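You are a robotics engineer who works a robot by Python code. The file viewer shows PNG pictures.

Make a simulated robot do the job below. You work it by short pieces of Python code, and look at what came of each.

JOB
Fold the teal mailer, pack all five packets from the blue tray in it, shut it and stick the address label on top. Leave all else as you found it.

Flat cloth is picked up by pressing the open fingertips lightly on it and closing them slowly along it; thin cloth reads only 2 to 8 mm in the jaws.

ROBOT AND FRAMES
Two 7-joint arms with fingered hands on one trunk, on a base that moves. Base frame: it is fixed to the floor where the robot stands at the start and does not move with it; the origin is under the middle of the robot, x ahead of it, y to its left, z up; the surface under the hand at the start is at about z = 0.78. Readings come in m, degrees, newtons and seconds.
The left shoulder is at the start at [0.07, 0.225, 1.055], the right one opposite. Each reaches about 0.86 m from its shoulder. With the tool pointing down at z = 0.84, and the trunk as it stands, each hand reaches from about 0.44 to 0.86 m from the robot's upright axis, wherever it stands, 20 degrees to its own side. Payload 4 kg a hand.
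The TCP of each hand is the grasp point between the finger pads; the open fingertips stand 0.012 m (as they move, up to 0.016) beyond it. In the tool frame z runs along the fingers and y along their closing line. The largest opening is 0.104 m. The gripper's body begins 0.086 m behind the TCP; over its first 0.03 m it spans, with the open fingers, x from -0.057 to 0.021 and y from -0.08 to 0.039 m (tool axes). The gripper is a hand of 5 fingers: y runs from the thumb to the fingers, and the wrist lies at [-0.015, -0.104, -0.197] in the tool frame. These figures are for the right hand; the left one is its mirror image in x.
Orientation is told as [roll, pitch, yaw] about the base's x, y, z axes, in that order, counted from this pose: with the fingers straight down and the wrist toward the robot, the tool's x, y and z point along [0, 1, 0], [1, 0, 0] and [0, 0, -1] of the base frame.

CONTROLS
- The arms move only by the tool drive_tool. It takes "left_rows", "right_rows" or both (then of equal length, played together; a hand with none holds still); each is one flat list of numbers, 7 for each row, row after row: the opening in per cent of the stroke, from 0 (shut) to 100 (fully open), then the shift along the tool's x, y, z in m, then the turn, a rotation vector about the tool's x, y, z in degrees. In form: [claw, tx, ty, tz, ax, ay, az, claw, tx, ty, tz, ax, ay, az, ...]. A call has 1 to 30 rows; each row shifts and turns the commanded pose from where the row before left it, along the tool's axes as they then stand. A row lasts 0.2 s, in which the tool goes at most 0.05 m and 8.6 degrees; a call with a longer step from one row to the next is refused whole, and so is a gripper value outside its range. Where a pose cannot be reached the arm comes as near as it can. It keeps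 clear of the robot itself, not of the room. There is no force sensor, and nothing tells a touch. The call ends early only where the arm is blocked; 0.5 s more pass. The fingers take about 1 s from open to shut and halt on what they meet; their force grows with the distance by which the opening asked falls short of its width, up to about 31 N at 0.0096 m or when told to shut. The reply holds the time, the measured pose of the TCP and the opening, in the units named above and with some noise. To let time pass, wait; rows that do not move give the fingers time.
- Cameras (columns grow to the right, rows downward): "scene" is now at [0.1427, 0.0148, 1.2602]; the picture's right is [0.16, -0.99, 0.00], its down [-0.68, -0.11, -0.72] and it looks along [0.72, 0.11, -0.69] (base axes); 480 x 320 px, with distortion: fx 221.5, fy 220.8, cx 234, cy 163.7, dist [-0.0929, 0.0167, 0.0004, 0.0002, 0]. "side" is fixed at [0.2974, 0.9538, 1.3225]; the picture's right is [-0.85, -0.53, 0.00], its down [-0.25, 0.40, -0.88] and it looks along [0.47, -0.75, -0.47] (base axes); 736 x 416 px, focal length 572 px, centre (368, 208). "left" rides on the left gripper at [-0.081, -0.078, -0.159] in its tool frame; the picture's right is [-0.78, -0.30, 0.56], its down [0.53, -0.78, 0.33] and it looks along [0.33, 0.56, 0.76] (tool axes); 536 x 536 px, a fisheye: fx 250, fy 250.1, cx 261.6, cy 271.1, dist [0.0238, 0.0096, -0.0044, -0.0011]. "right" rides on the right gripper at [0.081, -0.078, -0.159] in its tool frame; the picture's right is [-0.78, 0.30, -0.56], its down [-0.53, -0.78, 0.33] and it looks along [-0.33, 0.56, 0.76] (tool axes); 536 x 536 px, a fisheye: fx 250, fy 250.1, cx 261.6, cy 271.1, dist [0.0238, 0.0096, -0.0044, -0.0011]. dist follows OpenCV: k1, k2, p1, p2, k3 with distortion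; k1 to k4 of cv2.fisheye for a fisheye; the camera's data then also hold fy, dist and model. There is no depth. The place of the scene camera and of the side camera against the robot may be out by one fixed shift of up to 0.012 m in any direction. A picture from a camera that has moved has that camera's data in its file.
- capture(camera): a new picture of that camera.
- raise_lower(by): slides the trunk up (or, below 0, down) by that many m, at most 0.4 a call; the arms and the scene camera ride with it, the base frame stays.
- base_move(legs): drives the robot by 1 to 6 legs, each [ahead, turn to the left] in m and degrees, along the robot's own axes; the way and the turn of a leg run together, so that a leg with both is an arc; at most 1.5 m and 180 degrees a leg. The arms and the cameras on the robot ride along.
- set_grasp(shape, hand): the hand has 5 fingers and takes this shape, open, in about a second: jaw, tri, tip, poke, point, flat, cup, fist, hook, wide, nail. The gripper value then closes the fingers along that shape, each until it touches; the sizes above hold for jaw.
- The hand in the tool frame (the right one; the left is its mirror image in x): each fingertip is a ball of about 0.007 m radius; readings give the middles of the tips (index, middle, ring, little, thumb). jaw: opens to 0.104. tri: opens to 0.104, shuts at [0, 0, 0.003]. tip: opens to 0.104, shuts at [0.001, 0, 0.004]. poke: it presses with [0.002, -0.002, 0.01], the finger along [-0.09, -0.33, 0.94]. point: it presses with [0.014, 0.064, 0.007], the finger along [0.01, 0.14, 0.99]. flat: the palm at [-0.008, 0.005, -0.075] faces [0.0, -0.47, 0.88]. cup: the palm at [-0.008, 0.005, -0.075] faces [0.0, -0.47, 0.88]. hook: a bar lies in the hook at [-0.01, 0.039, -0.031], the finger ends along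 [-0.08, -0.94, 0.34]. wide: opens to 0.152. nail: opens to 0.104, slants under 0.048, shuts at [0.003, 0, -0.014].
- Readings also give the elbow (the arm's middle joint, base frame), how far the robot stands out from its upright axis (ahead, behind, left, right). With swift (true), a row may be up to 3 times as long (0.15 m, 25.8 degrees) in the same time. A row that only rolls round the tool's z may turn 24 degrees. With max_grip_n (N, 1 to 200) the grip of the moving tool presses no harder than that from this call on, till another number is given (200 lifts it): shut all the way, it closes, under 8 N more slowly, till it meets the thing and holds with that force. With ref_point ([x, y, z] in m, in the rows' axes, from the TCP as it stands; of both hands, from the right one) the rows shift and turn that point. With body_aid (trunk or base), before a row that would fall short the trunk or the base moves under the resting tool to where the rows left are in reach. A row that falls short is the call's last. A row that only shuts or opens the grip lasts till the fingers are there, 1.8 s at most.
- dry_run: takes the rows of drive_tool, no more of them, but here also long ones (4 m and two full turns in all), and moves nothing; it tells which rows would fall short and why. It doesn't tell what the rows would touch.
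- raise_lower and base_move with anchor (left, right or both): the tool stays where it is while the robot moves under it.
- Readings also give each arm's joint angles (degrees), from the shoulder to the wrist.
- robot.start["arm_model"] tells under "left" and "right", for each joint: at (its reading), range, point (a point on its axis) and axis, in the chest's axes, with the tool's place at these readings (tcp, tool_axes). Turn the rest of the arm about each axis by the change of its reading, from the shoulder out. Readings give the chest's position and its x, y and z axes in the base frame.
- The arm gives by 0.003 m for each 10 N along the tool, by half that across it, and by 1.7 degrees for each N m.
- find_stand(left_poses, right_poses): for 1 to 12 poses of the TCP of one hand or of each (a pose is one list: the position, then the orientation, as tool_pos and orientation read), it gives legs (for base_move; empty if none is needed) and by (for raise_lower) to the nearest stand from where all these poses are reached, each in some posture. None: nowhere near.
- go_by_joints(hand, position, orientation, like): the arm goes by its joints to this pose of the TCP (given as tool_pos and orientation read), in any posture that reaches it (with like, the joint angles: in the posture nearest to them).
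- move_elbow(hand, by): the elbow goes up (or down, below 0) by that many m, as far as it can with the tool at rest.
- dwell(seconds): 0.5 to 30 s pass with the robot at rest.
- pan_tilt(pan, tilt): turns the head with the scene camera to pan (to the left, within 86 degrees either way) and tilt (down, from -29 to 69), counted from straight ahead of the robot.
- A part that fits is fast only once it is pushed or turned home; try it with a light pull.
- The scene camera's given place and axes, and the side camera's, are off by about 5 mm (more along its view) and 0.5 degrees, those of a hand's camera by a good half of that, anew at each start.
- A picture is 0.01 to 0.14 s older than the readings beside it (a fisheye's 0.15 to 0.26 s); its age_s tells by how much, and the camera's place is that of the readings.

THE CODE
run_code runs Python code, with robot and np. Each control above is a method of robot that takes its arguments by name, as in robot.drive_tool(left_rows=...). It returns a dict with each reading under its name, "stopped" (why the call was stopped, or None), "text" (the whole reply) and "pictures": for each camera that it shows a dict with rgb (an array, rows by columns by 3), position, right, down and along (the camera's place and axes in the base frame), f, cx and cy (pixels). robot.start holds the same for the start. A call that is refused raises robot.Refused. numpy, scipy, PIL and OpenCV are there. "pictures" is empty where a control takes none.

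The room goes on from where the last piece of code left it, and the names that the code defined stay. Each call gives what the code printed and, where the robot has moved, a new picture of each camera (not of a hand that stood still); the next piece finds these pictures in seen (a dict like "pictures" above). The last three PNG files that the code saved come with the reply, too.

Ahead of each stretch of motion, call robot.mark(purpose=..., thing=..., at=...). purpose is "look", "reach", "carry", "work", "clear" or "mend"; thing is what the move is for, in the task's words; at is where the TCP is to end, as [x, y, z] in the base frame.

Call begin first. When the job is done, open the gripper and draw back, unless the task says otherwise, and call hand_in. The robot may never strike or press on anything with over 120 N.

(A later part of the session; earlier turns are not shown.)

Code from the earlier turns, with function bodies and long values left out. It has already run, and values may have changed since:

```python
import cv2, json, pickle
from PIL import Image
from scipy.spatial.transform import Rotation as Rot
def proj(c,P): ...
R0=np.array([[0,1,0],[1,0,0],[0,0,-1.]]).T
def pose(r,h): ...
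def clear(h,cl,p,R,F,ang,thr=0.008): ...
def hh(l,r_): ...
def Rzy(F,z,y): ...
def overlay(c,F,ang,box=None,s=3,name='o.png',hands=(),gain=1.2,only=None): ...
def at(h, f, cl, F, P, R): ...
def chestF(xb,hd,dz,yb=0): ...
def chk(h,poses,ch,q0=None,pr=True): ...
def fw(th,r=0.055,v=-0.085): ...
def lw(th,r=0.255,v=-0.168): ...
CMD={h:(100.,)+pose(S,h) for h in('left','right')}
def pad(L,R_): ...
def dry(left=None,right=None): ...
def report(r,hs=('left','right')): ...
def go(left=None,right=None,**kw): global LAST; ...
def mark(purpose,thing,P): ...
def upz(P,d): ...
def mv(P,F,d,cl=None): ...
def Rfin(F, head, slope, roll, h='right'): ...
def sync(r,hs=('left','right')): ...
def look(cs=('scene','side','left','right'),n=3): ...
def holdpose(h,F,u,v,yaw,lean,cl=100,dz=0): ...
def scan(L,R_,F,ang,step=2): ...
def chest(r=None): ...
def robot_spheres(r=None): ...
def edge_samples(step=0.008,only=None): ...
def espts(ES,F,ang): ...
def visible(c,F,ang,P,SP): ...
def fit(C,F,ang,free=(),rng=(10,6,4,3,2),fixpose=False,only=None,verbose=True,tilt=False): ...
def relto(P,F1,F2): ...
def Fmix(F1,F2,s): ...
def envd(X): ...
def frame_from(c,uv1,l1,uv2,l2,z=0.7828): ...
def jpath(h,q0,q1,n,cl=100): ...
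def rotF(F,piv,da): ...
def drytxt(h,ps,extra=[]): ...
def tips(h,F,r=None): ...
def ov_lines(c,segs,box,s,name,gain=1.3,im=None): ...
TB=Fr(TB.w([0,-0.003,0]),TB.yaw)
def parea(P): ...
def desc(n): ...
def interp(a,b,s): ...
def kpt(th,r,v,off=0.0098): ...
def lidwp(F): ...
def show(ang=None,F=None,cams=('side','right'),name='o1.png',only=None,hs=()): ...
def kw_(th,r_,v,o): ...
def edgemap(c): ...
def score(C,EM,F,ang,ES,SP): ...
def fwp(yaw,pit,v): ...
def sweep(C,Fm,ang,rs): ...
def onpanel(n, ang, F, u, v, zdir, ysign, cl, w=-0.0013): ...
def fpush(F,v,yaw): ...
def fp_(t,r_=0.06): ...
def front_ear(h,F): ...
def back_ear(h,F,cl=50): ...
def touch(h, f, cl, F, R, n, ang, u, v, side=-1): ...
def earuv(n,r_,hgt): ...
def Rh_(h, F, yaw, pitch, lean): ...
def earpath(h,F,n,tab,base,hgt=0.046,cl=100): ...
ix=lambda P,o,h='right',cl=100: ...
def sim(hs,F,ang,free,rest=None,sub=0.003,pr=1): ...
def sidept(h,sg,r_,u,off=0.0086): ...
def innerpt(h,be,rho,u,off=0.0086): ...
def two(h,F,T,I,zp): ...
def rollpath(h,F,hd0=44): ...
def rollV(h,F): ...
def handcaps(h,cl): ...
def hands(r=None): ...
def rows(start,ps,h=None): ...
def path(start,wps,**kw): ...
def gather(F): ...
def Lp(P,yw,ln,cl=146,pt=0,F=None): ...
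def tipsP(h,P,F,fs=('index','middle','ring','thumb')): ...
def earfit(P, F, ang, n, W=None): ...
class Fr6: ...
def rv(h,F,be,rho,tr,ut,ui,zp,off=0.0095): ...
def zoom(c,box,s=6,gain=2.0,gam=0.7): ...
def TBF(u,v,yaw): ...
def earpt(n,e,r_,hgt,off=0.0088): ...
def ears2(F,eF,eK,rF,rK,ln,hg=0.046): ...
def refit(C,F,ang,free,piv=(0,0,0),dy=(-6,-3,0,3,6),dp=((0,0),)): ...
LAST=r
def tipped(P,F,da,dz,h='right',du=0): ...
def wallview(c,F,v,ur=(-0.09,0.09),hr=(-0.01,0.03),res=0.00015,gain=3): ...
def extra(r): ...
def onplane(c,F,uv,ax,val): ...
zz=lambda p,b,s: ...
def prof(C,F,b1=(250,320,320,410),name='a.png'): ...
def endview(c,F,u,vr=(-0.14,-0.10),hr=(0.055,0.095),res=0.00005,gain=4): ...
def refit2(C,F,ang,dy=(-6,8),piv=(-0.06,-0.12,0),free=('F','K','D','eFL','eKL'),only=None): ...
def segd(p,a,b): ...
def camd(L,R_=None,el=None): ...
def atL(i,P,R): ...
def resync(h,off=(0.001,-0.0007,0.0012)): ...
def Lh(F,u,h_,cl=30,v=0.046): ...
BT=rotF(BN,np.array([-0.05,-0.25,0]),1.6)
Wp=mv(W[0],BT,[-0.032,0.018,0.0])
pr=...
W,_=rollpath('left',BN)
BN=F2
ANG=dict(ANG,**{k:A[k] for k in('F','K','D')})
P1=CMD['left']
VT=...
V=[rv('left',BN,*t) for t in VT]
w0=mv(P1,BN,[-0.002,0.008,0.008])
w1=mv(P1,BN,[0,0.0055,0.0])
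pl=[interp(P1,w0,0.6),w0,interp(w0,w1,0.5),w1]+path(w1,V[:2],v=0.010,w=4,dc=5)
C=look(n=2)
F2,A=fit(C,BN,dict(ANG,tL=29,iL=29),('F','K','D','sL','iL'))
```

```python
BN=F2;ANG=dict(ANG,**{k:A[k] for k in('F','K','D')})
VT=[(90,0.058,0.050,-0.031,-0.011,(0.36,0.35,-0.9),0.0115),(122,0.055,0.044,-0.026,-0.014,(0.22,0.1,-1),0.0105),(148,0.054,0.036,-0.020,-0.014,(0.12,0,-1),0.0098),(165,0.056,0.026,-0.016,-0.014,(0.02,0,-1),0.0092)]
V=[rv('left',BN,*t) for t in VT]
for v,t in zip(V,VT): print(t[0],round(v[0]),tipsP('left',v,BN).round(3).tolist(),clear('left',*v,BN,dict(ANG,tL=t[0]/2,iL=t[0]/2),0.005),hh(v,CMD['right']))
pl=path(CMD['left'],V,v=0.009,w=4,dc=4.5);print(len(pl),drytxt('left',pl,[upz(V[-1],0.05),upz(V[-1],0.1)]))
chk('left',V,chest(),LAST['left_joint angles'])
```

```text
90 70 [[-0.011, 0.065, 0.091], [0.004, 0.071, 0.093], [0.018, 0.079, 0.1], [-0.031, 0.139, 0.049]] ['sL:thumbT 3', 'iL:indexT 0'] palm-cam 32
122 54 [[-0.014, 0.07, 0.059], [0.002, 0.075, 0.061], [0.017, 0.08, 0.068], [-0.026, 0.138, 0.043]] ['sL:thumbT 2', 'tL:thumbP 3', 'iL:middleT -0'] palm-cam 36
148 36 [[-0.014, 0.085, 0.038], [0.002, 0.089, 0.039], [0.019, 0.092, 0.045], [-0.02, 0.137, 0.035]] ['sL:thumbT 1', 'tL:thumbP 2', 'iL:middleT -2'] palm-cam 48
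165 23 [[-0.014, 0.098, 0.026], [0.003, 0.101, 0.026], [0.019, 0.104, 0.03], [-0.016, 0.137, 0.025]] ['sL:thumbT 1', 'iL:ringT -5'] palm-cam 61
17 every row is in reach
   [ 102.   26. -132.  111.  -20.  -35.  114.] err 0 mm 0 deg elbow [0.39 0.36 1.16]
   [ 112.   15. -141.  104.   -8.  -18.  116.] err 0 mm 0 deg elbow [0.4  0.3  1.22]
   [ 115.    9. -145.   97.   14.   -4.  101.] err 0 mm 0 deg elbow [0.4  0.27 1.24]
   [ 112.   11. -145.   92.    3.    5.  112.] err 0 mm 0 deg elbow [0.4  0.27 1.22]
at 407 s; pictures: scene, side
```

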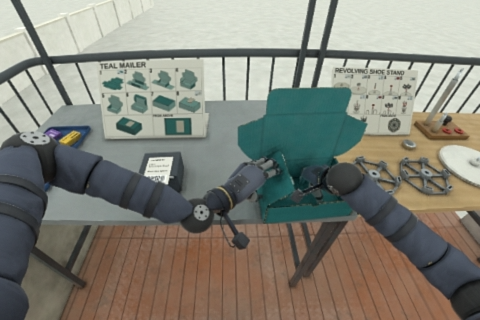

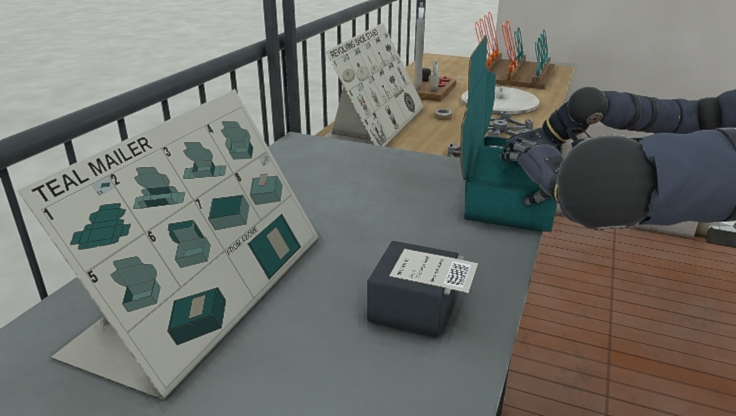

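```python
mark('work','left inner wall: roll over',V[0])
r=go(left=path(CMD['left'],V[:1],v=0.009,w=4,dc=4.5))
r=robot.move_elbow(hand='left',by=-0.27);LAST=r;print(r['time'],r['stopped']);report(r);extra(r)
C=look(n=2);F2,A=fit(C,BN,dict(ANG,tL=45,iL=45),('F','K','D','sL','iL'));print(tips('left',F2))
show(A,F2,('left','side'),'a.png')
```

```text
t 408.6 rows 6
left pos [ 0.5752 -0.0259  0.8582] err mm [-0.  -1.2  2.6] rot 0.3 w 0.0719 q [ 101.   27. -130.  111.  -18.  -34.  111.] elb [0.3932, 0.3666, 1.1594]
right pos [ 0.6232 -0.1522  0.7905] err mm [0.1 1.2 6.5] rot 0.5 w 0.0907 q [ 46.  34. -54. 100.  28. -74.  23.] elb [0.31, -0.3944, 0.9286]
411.0 None
left pos [ 0.5764 -0.0258  0.8593] err mm [ 1.2 -1.1  3.7] rot 0.3 w 0.0708 q [ 37.  28. -51. 111.  30. -44.   7.] elb [0.2878, 0.3635, 0.8838]
right pos [ 0.6244 -0.1518  0.793 ] err mm [1.3 1.6 9. ] rot 0.2 w 0.0924 q [ 47.  34. -55. 100.  28. -73.  24.] elb [0.3094, -0.3997, 0.9308]
[]
fit [ 0.6205 -0.1209  0.7828] yaw 13.4 {'F': np.float64(88.7), 'K': np.float64(88.7), 'D': np.float64(-3.6), 'sL': np.float64(89.2), 'iL': np.float64(41.2)} med res 0.13 {'scene': 273, 'side': 335, 'left': 266, 'right': 190}
[[-0.012   0.064   0.0942]
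 [ 0.0026  0.0722  0.0955]
 [ 0.0147  0.0834  0.1006]
 [ 0.0233  0.0942  0.1138]
 [-0.0317  0.1363  0.053 ]]
at 411 s; pictures: scene, left, side, a.png
```

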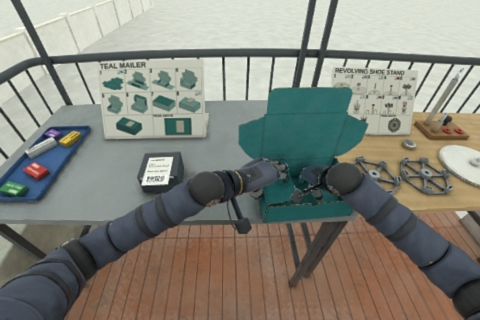

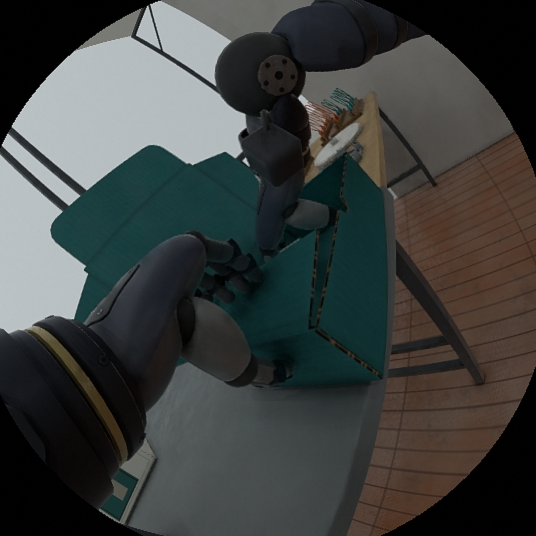

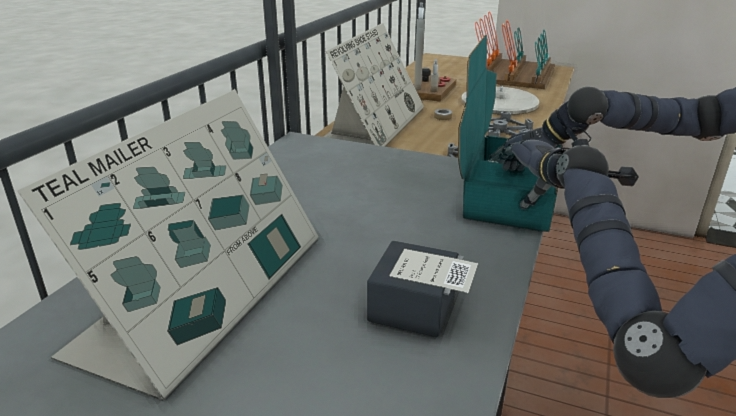

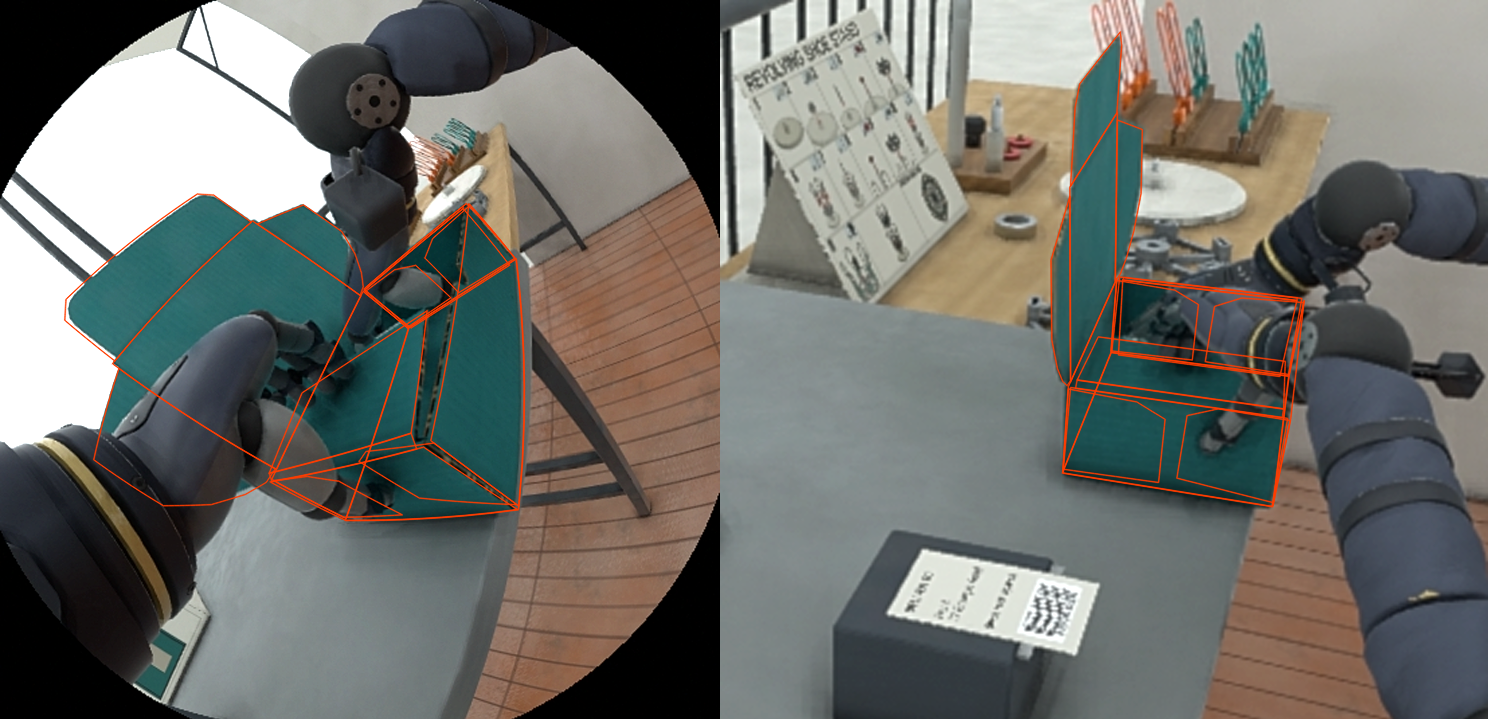

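```python
BN=F2;ANG=dict(ANG,**{k:A[k] for k in('F','K','D')})
resync('left',(0.001,-0.0007,0.0022))
VT=[(122,0.055,0.045,-0.027,-0.014,(0.22,0.1,-1),0.0105),(148,0.054,0.038,-0.021,-0.014,(0.12,0,-1),0.0098),(165,0.056,0.028,-0.016,-0.014,(0.02,0,-1),0.0092)]
V=[upz(rv('left',BN,*t),-0.001) for t in VT]
mark('work','left inner wall: roll over the ears',V[1])
r=go(left=path(CMD['left'],V[:1],v=0.008,w=4,dc=4))
e=np.linalg.norm(pose(r,'left')[0]-CMD['left'][1])
if e<0.006: r=go(left=path(CMD['left'],V[1:2],v=0.008,w=4,dc=4))
C=look(n=2);F2,A=fit(C,BN,dict(ANG,tL=65,iL=80),('F','K','D','sL','iL'));print(tips('left',F2))
show(A,F2,('left','right'),'a.png')
```

```text
t 412.4 rows 5
left pos [ 0.5803 -0.0234  0.8412] err mm [ 2.1 -0.6  4.8] rot 0.2 w 0.054 q [ 49.  26. -57. 103.  46. -56.  -0.] elb [0.3315, 0.3536, 0.9261]
right pos [ 0.6242 -0.1518  0.7931] err mm [1.1 1.6 9.1] rot 0.3 w 0.0898 q [ 47.  34. -55. 100.  28. -73.  24.] elb [0.311, -0.3956, 0.9281]
t 414.0 rows 5
left pos [ 0.5801 -0.0171  0.8272] err mm [ 0.1 -1.2  4.6] rot 0.3 w 0.0417 q [ 55.  22. -60.  96.  54. -65.  -4.] elb [0.355, 0.3355, 0.9426]
right pos [ 0.6242 -0.1519  0.7932] err mm [1.1 1.5 9.2] rot 0.3 w 0.0899 q [ 47.  34. -55. 100.  28. -73.  24.] elb [0.311, -0.3956, 0.9281]
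fit [ 0.6197 -0.1201  0.7828] yaw 13.3 {'F': np.float64(89.0), 'K': np.float64(88.5), 'D': np.float64(-3.2), 'sL': np.float64(89.7), 'iL': np.float64(78.8)} med res 0.09 {'scene': 253, 'side': 324, 'left': 181, 'right': 177}
[[-0.0132  0.0818  0.0425]
 [ 0.0036  0.0842  0.0447]
 [ 0.0177  0.0892  0.0496]
 [ 0.0313  0.0956  0.0629]
 [-0.0205  0.1345  0.0404]]
at 415 s; pictures: scene, left, side, a.png
```

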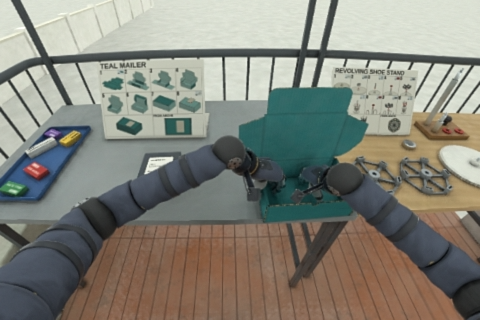

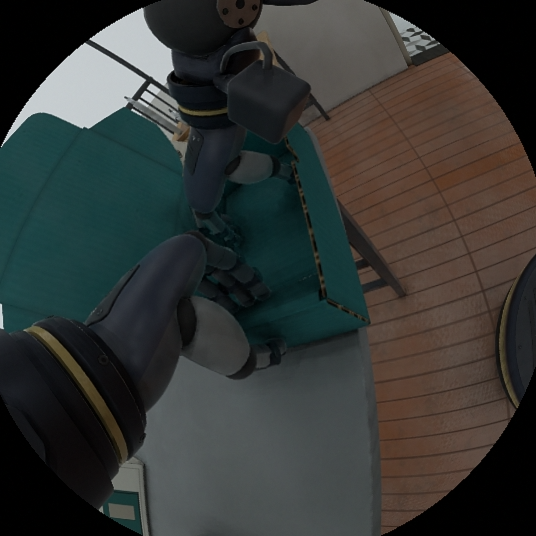

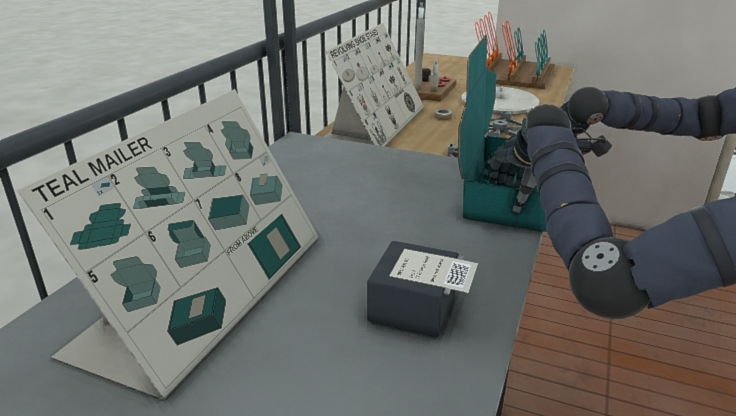

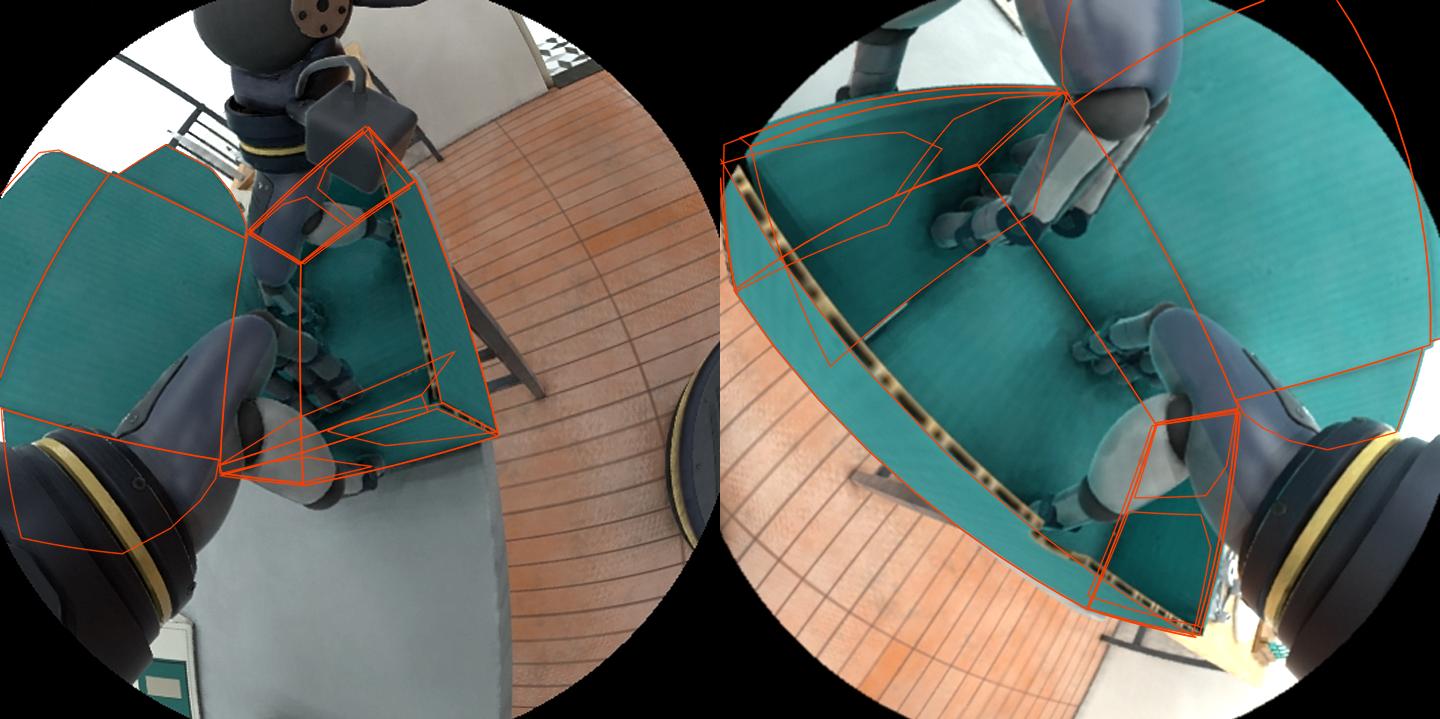

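```python
BN=F2;ANG=dict(ANG,**{k:A[k] for k in('F','K','D')})
Vf=rv('left',BN,178,0.057,0.023,-0.014,-0.016,(0.0,-0.0,-1),0.0088);print(Vf[0],tipsP('left',Vf,BN))
Vf=upz(Vf,-0.002)
pl=path(CMD['left'],[upz(V[2],-0.001),Vf],v=0.007,w=4,dc=4)+[(0,)+Vf[1:]]*2
mark('work','left inner wall: press out against the ears',Vf)
r=go(left=pl,max_grip_n=14)
C=look(n=3);F2,A=fit(C,BN,dict(ANG,tL=75,iL=103),('F','K','D','sL'));print(tips('left',F2))
Image.fromarray(np.hstack([zoom(C['right'],(0,50,270,280),3,2.5),zoom(C['left'],(250,250,388,388),5,3)])).save('a.png')
Image.fromarray(np.vstack([wallview(C['right'],F2,0.121,hr=(-0.01,0.03)),wallview(C['right'],F2,0.121,hr=(0.06,0.10))])).save('b.png')
```

```text
10.425581688652027 [[-0.0161  0.1099  0.0206]
 [ 0.0008  0.1125  0.0206]
 [ 0.0177  0.114   0.0247]
 [-0.014   0.1363  0.0217]]
t 417.0 rows 9
left pos [ 0.5811 -0.0083  0.8179] err mm [ 1.5 -5.2 12.5] rot 1.1 w 0.0283 q [ 56.  22. -59.  88.  66. -67. -16.] elb [0.3633, 0.3302, 0.9489]
right pos [ 0.624  -0.1527  0.7936] err mm [0.9 0.7 9.6] rot 0.3 w 0.0923 q [ 47.  34. -55. 100.  28. -73.  24.] elb [0.3127, -0.397, 0.9304]
fit [ 0.6196 -0.1194  0.7828] yaw 13.3 {'F': np.float64(89.0), 'K': np.float64(88.9), 'D': np.float64(-3.7), 'sL': np.float64(91.1)} med res 0.13 {'scene': 262, 'side': 301, 'left': 194, 'right': 188}
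[[-0.0152  0.098   0.0323]
 [ 0.0018  0.0984  0.0332]
 [ 0.0188  0.0998  0.0366]
 [ 0.0325  0.103   0.0474]
 [-0.0171  0.1335  0.0325]]
Traceback (most recent call last):
  File "code144", line 9, in <module>
    Image.fromarray(np.vstack([wallview(C['right'],F2,0.121,hr=(-0.01,0.03)),wallview(C['right'],F2,0.121,hr=(0.06,0.10))])).save('b.png')
                                                                             ~~~~~~~~^^^^^^^^^^^^^^^^^^^^^^^^^^^^^^^^^^^^
  File "code108", line 12, in wallview
    for h_ in(0,0.004): im[int(round((hr[1]-h_)/res)),::20]=(255,0,0)
                        ~~^^^^^^^^^^^^^^^^^^^^^^^^^^^^^^^^^
IndexError: index 667 is out of bounds for axis 0 with size 267
at 417 s; pictures: scene, left, side, a.png
```

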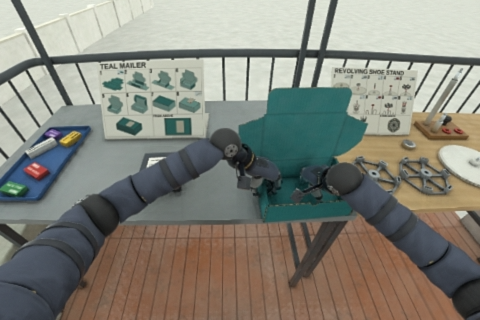

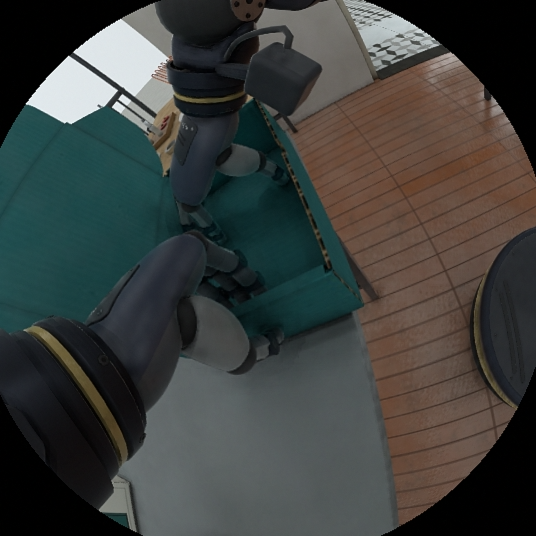

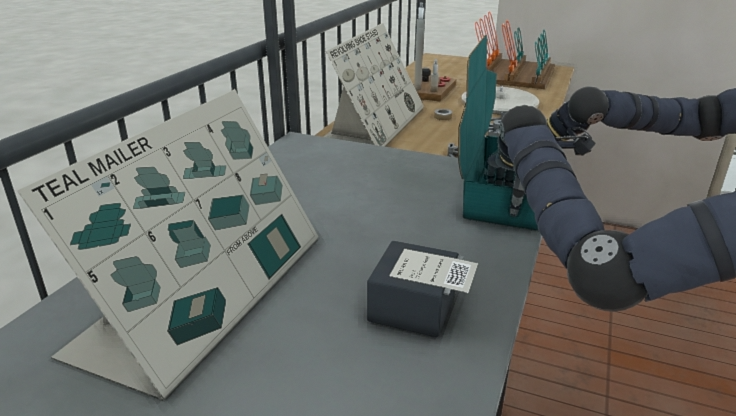

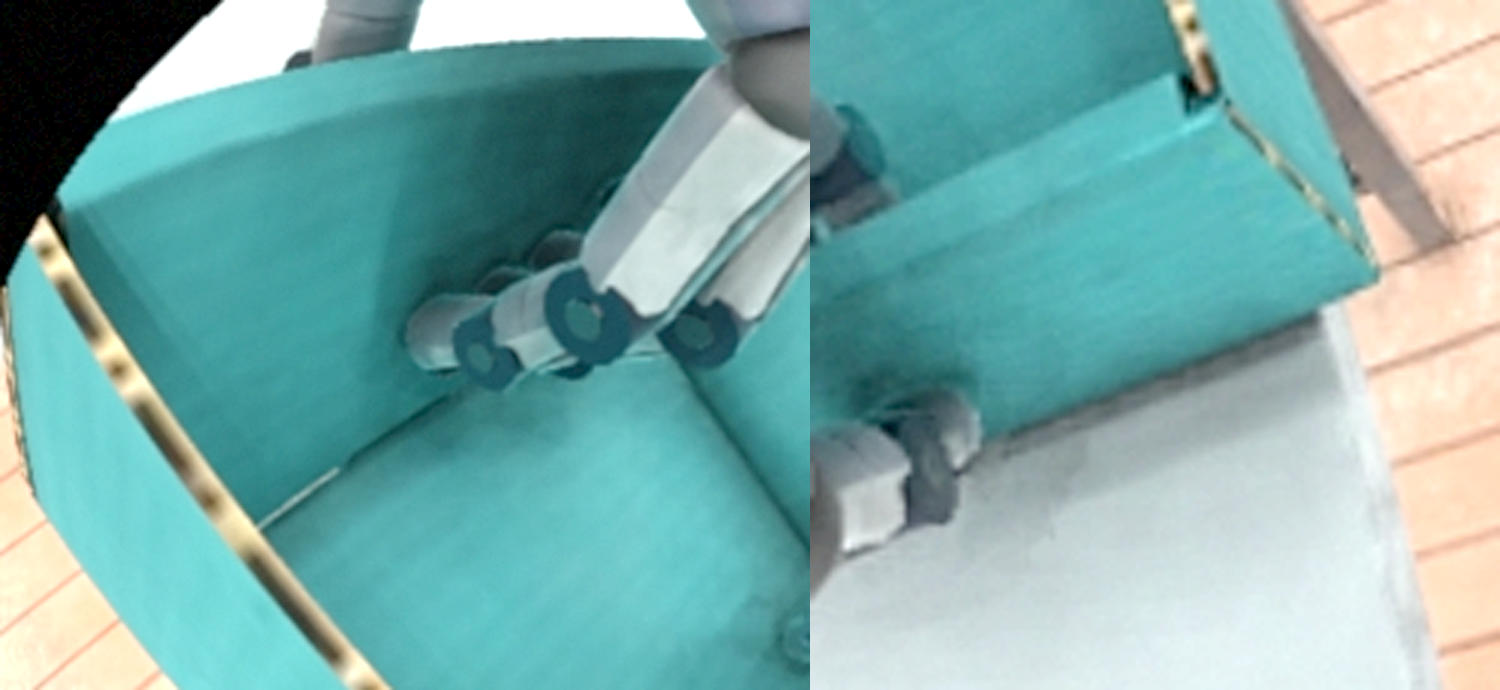

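```python
P1=CMD['left']
pl=[mv(P1,BN,[0,-0.001,0.005]),mv(P1,BN,[0,-0.002,0.010]),mv(P1,BN,[0,-0.001,0.0135]),mv(P1,BN,[0,0.0005,0.0135]),mv(P1,BN,[0,0.001,0.0135])]
r=go(left=pl)
C=look(n=3);F2,A=fit(C,BN,dict(ANG,tL=75,iL=103),('F','K','D','sL'));print(tips('left',F2))
Image.fromarray(np.hstack([zoom(C['right'],(0,50,270,280),3,2.5),zoom(C['left'],(250,250,388,388),5,3)])).save('a.png')
```

```text
t 418.5 rows 5
left pos [ 0.5798 -0.0057  0.8196] err mm [ 0.4 -3.5  0.7] rot 0.6 w 0.0234 q [ 56.  22. -58.  88.  67. -68. -16.] elb [0.3628, 0.3303, 0.9488]
right pos [ 0.6241 -0.1517  0.7924] err mm [1.  1.7 8.4] rot 0.5 w 0.089 q [ 47.  34. -55. 100.  29. -74.  24.] elb [0.3111, -0.3944, 0.929]
fit [ 0.6189 -0.1193  0.7828] yaw 13.2 {'F': np.float64(89.6), 'K': np.float64(88.9), 'D': np.float64(-4.0), 'sL': np.float64(89.2)} med res 0.13 {'scene': 260, 'side': 291, 'left': 191, 'right': 170}
[[-0.0156  0.1025  0.0332]
 [ 0.0011  0.1015  0.0326]
 [ 0.0179  0.1019  0.0363]
 [ 0.0325  0.1055  0.0483]
 [-0.0142  0.1357  0.0348]]
at 419 s; pictures: scene, left, side, a.png
```

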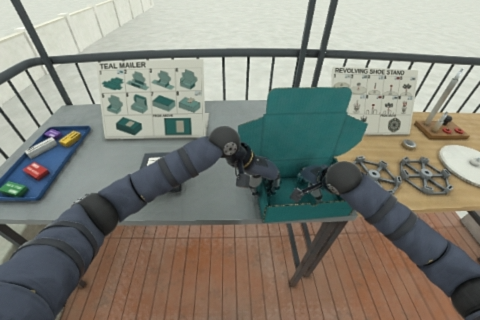

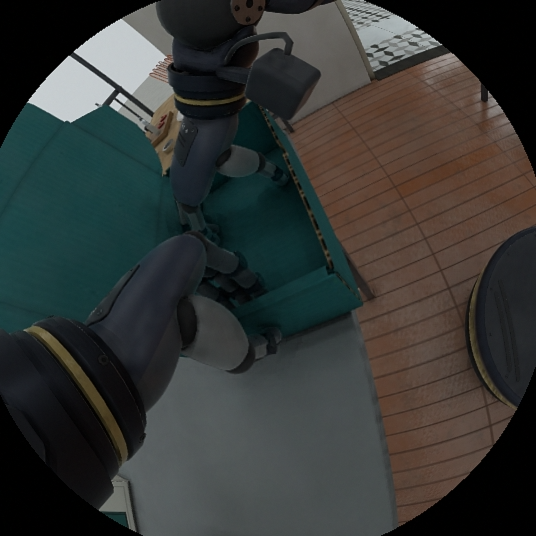

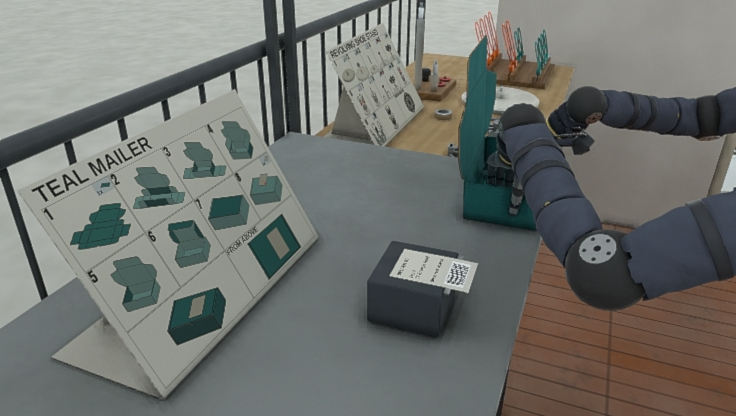

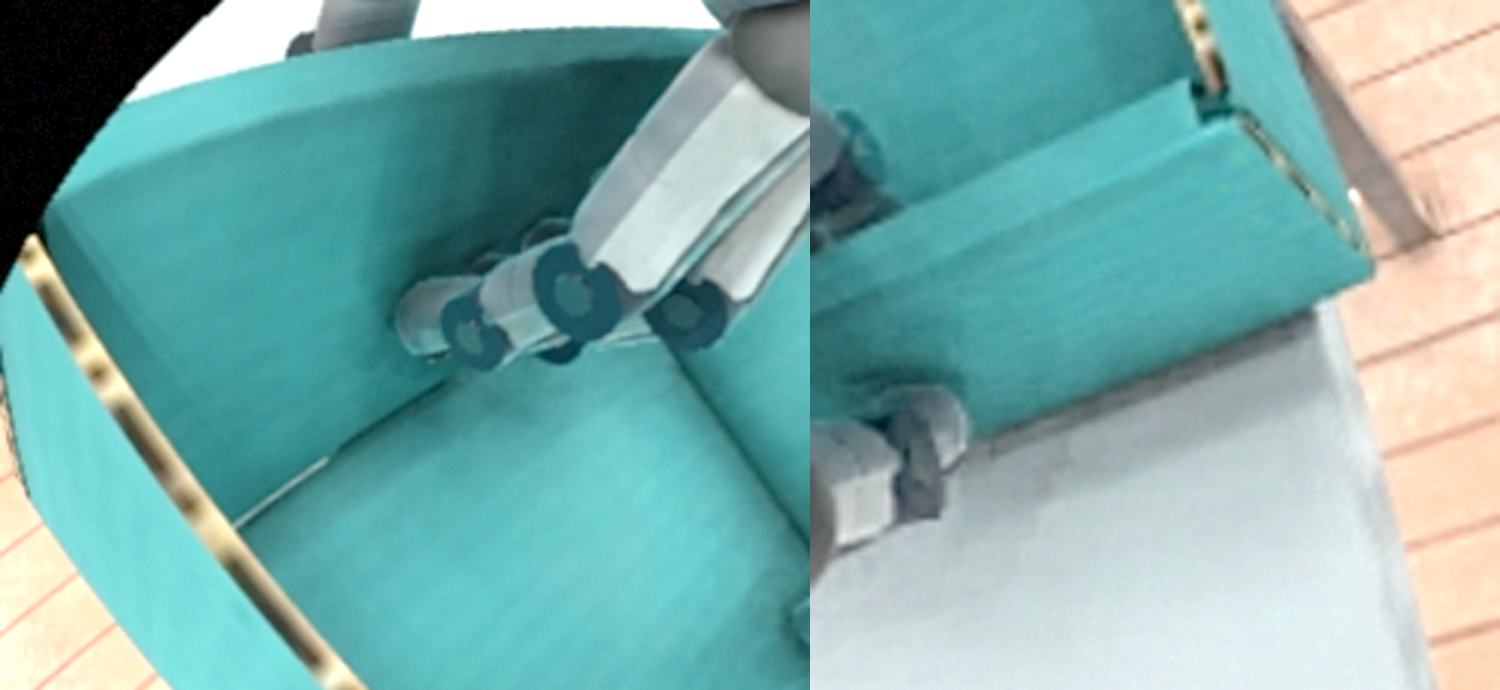

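```python
def rolled(P,F,piv,da,d=(0,0,0)):
    pw=F.w(piv);Rm=Rot.from_rotvec(F.R@[np.radians(da),0,0]).as_matrix()
    return (P[0],pw+Rm@(P[1]-pw)+F.R@np.array(d,float),Rm@P[2])
P1=CMD['left'];piv=(-0.014,0.129,0.0345)
pl=[rolled(P1,BN,piv,-a,(0,dv,dz)) for a,dv,dz in((3,-0.001,0.0005),(6,-0.001,0.001),(9,0,0.001),(10,0.001,0.001),(10,0.002,0.001))]
r=go(left=pl,max_grip_n=200)
C=look(n=3);F2,A=fit(C,BN,dict(ANG,tL=75,iL=103),('F','K','D','sL'));print(tips('left',F2))
Image.fromarray(np.hstack([zoom(C['right'],(0,50,270,280),3,2.5),zoom(C['left'],(250,230,388,368),5,3)])).save('a.png')
```

```text
t 420.2 rows 5
left pos [ 0.5794 -0.0018  0.8201] err mm [ 0.6 -1.9 -0.6] rot 0.6 w 0.0114 q [ 51.  25. -54.  91.  71. -61. -20.] elb [0.3375, 0.3498, 0.9297]
right pos [ 0.6251 -0.1513  0.792 ] err mm [2.  2.1 8. ] rot 0.1 w 0.0925 q [ 47.  34. -55. 100.  28. -73.  24.] elb [0.3111, -0.3983, 0.9317]
fit [ 0.6192 -0.1192  0.7828] yaw 13.1 {'F': np.float64(89.0), 'K': np.float64(89.2), 'D': np.float64(-4.2), 'sL': np.float64(90.1)} med res 0.16 {'scene': 279, 'side': 256, 'left': 235, 'right': 169}
[[-0.0177  0.1144  0.0378]
 [ 0.0011  0.1139  0.0358]
 [ 0.0169  0.1123  0.0385]
 [ 0.0334  0.1143  0.0511]
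 [-0.0133  0.1324  0.0352]]
at 420 s; pictures: scene, left, side, a.png
```

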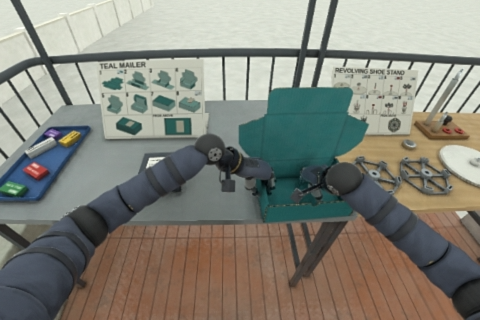

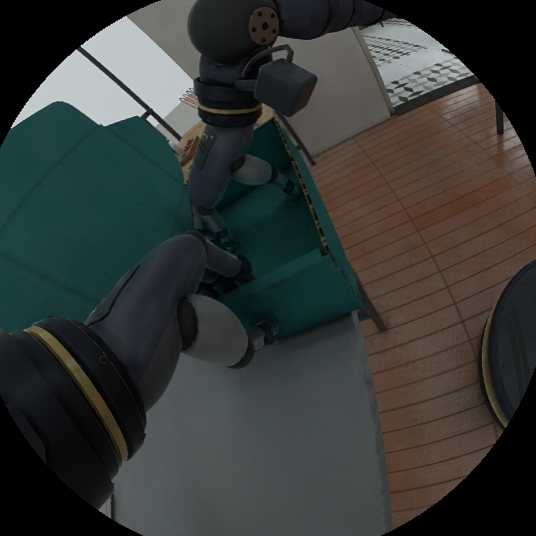

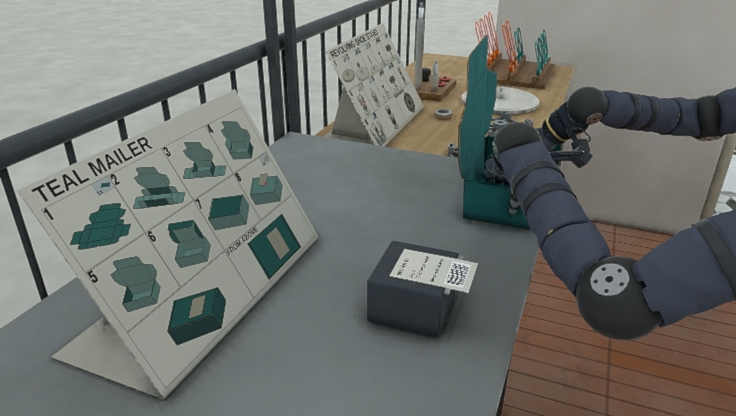

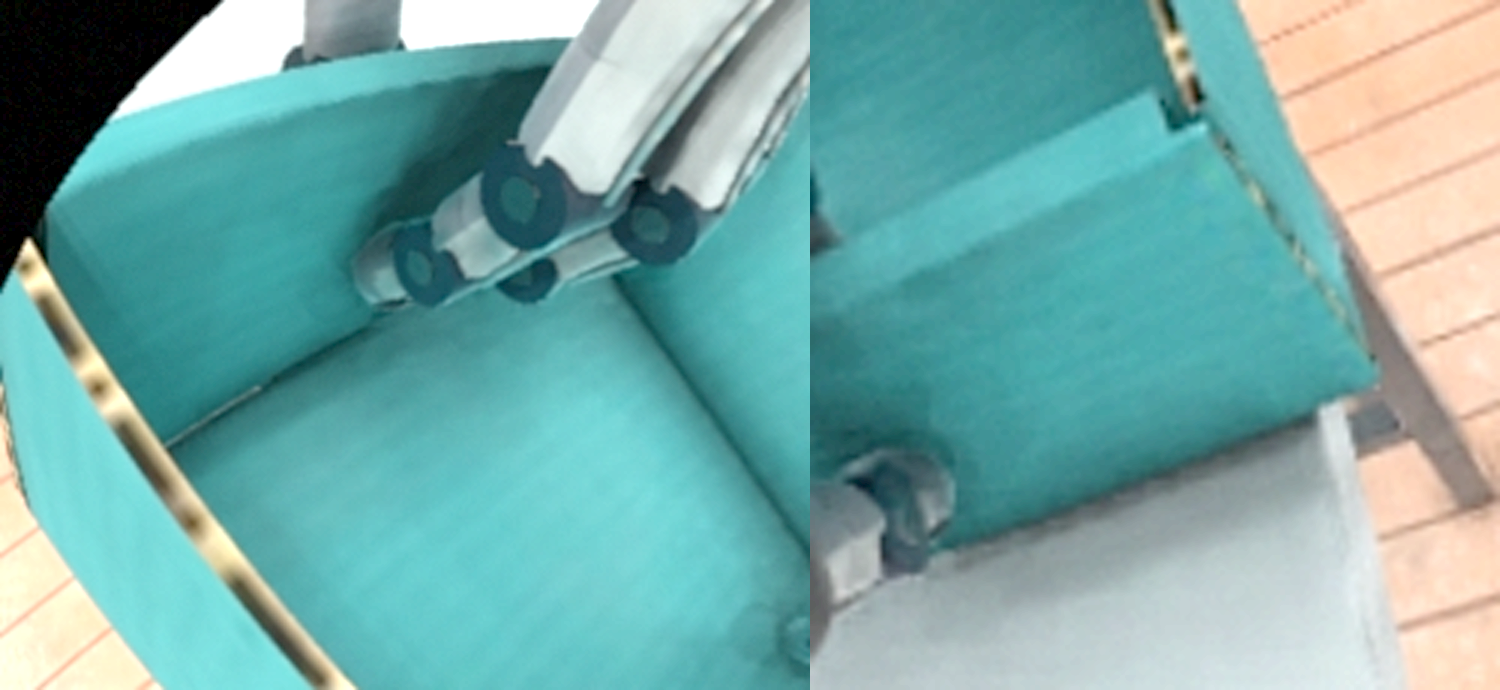

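```python
BN=F2;ANG=dict(ANG,**{k:A[k] for k in('F','K','D')});ANG.update(sL=90,tL=80,iL=100,eFL=90,eKL=90)
C=look(('left','right'),n=8)
def wallview(c,F,v,ur=(-0.09,0.09),hr=(-0.01,0.03),res=0.00015,gain=3,marks=(0,0.004)):
    U,H=np.meshgrid(np.arange(ur[1],ur[0],-res),np.arange(hr[1],hr[0],-res))
    uv=proj(c,F.w(np.stack([U,np.full_like(U,v),H],-1))).astype(np.float32)
    im=np.clip(cv2.remap(c['rgb'],uv[...,0],uv[...,1],cv2.INTER_CUBIC).astype(float)*gain,0,255).astype(np.uint8)
    for h_ in marks: im[int(round((hr[1]-h_)/res)),::20]=(255,0,0)
    return im
Cl0=C
Image.fromarray(np.vstack([wallview(C['right'],BN,0.121),wallview(C['right'],BN,0.121,hr=(0.06,0.10),marks=(0.075,0.08)),wallview(C['left'],BN,0.121,hr=(0.06,0.10),marks=(0.075,0.08))])).save('b.png')
Lup=rolled(CMD['left'],BN,(-0.014,0.125,0.036),8,(0,-0.001,-0.002))
print(Rot.from_matrix(BN.R.T@Lup[2]@R0.T).as_euler('xyz',degrees=True))
print(LAST['right_fingertips'])
for yw,pt,ln in((0,38,30),(10,35,25),(15,30,15),(20,38,20),(0,30,10),(10,40,10),(25,40,10)):
    R_=Rh_('right',BN,yw,pt,ln);Q=at('right','middle',0,BN,(-0.062,0.121,0.086),R_)
    print(yw,pt,ln,hh((8,)+Lup[1:],Q),tipsP('right',Q,BN).round(3).tolist(),chk('right',[Q],chest(),LAST['right_joint angles'],pr=False))
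```

```text
[ -0.0097  -1.9256 -81.1617]
[[0.0053, 0.053, 0.0051], [-0.0106, 0.0553, 0.0042], [-0.0286, 0.0547, 0.0006], [-0.043, 0.0544, -0.0175], [-0.0027, -0.0546, 0.0015]]
0 38 30 palm-ringP 16 [[-0.067, 0.136, 0.093], [-0.062, 0.121, 0.086], [-0.058, 0.104, 0.083], [-0.078, 0.13, 0.082]] (array([  9.3082,  26.7578, -33.2482, 125.1406,  14.3807, -36.0312,  38.3857]), array([0.0002, 0.0002]))
10 35 25 palm-ringP 11 [[-0.069, 0.135, 0.092], [-0.062, 0.121, 0.086], [-0.056, 0.105, 0.084], [-0.079, 0.128, 0.082]] (array([ 18.6224,  34.4223, -38.9554, 123.749 ,  25.8815, -36.7177,  35.9135]), array([0.0002, 0.0002]))
15 30 15 palm-ringP 9 [[-0.068, 0.136, 0.09], [-0.062, 0.121, 0.086], [-0.056, 0.104, 0.086], [-0.079, 0.127, 0.082]] (array([ 25.7687,  34.2971, -43.8555, 125.5702,  22.9749, -48.9086,  37.348 ]), array([0.0002, 0.0001]))
20 38 20 palm-littleM 10 [[-0.071, 0.135, 0.091], [-0.062, 0.121, 0.086], [-0.054, 0.105, 0.085], [-0.079, 0.125, 0.08]] (array([ 24.4696,  40.5765, -45.0586, 121.1081,  34.8085, -27.8158,  28.4201]), array([0.0002, 0.0002]))
0 30 10 palm-middleP 17 [[-0.063, 0.138, 0.089], [-0.062, 0.121, 0.086], [-0.062, 0.104, 0.087], [-0.076, 0.132, 0.081]] (array([ 30.1057,  28.3796, -55.6278, 128.7728,  -5.0125, -69.3477,  58.4179]), array([0.0057, 0.0007]))
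10 40 10 palm-ringM 19 [[-0.067, 0.137, 0.088], [-0.062, 0.121, 0.086], [-0.059, 0.104, 0.087], [-0.077, 0.129, 0.079]] (array([ 14.2153,  27.8079, -41.6329, 127.7194,  -1.818 , -45.1981,  40.3373]), array([0.0003, 0.0003]))
25 40 10 palm-littleM 11 [[-0.071, 0.135, 0.088], [-0.062, 0.121, 0.086], [-0.055, 0.105, 0.087], [-0.079, 0.125, 0.079]] (array([ 22.7259,  38.9864, -44.8275, 123.145 ,  25.0069, -30.4649,  27.8906]), array([0.0002, 0.0002]))
at 420 s; pictures: b.png
```

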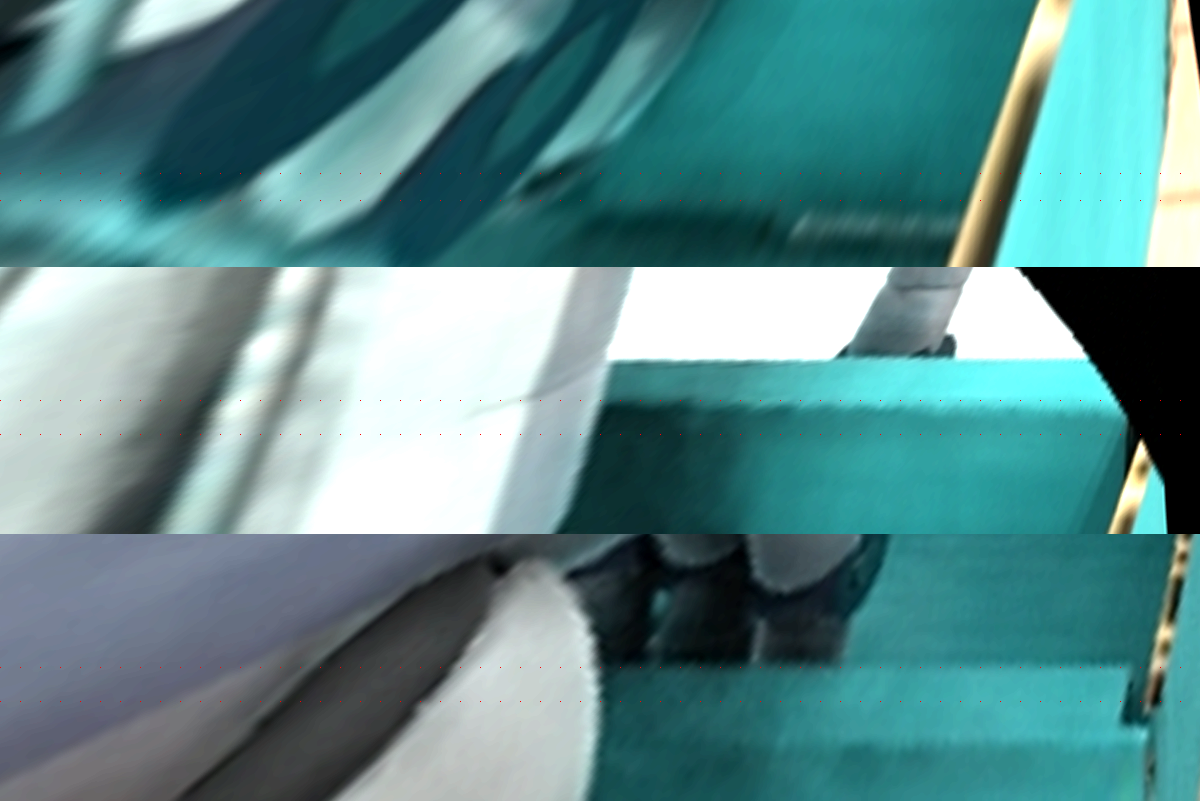

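```python
P1=CMD['left']
pl=[(8,)+interp(P1,Lup,0.4)[1:],(18,)+interp(P1,Lup,0.8)[1:],(26,)+Lup[1:]]
mark('work','left inner wall: check that it holds',pl[-1])
r=go(left=pl)
C=look(n=4);F2,A=fit(C,BN,ANG,('F','K','D','sL'));print(tips('left',F2))
Image.fromarray(np.hstack([zoom(C['right'],(0,50,270,280),3,2.5),zoom(C['left'],(250,230,388,368),5,3)])).save('a.png')
Image.fromarray(np.vstack([wallview(C['right'],F2,0.121),wallview(C['right'],F2,0.121,hr=(0.06,0.10),marks=(0.075,0.08))])).save('b.png')
```

```text
t 422.0 rows 3
left pos [ 0.5799 -0.0018  0.8204] err mm [ 0.8 -0.7  1.6] rot 0.5 w 0.0262 q [ 55.  23. -57.  90.  67. -67. -16.] elb [0.3568, 0.3404, 0.9456]
right pos [ 0.6238 -0.1515  0.7918] err mm [0.7 1.9 7.8] rot 0.6 w 0.0911 q [ 47.  34. -55. 100.  29. -74.  24.] elb [0.3102, -0.3955, 0.9306]
fit [ 0.6198 -0.1189  0.7828] yaw 13.2 {'F': np.float64(89.0), 'K': np.float64(90.4), 'D': np.float64(-5.7), 'sL': np.float64(90.2)} med res 0.16 {'scene': 262, 'side': 315, 'left': 218, 'right': 175}
[[-0.0155  0.1026  0.0346]
 [ 0.0016  0.1048  0.0346]
 [ 0.0174  0.1062  0.0383]
 [ 0.0342  0.1056  0.0506]
 [-0.016   0.143   0.0335]]
at 422 s; pictures: scene, left, side, a.png, b.png
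```

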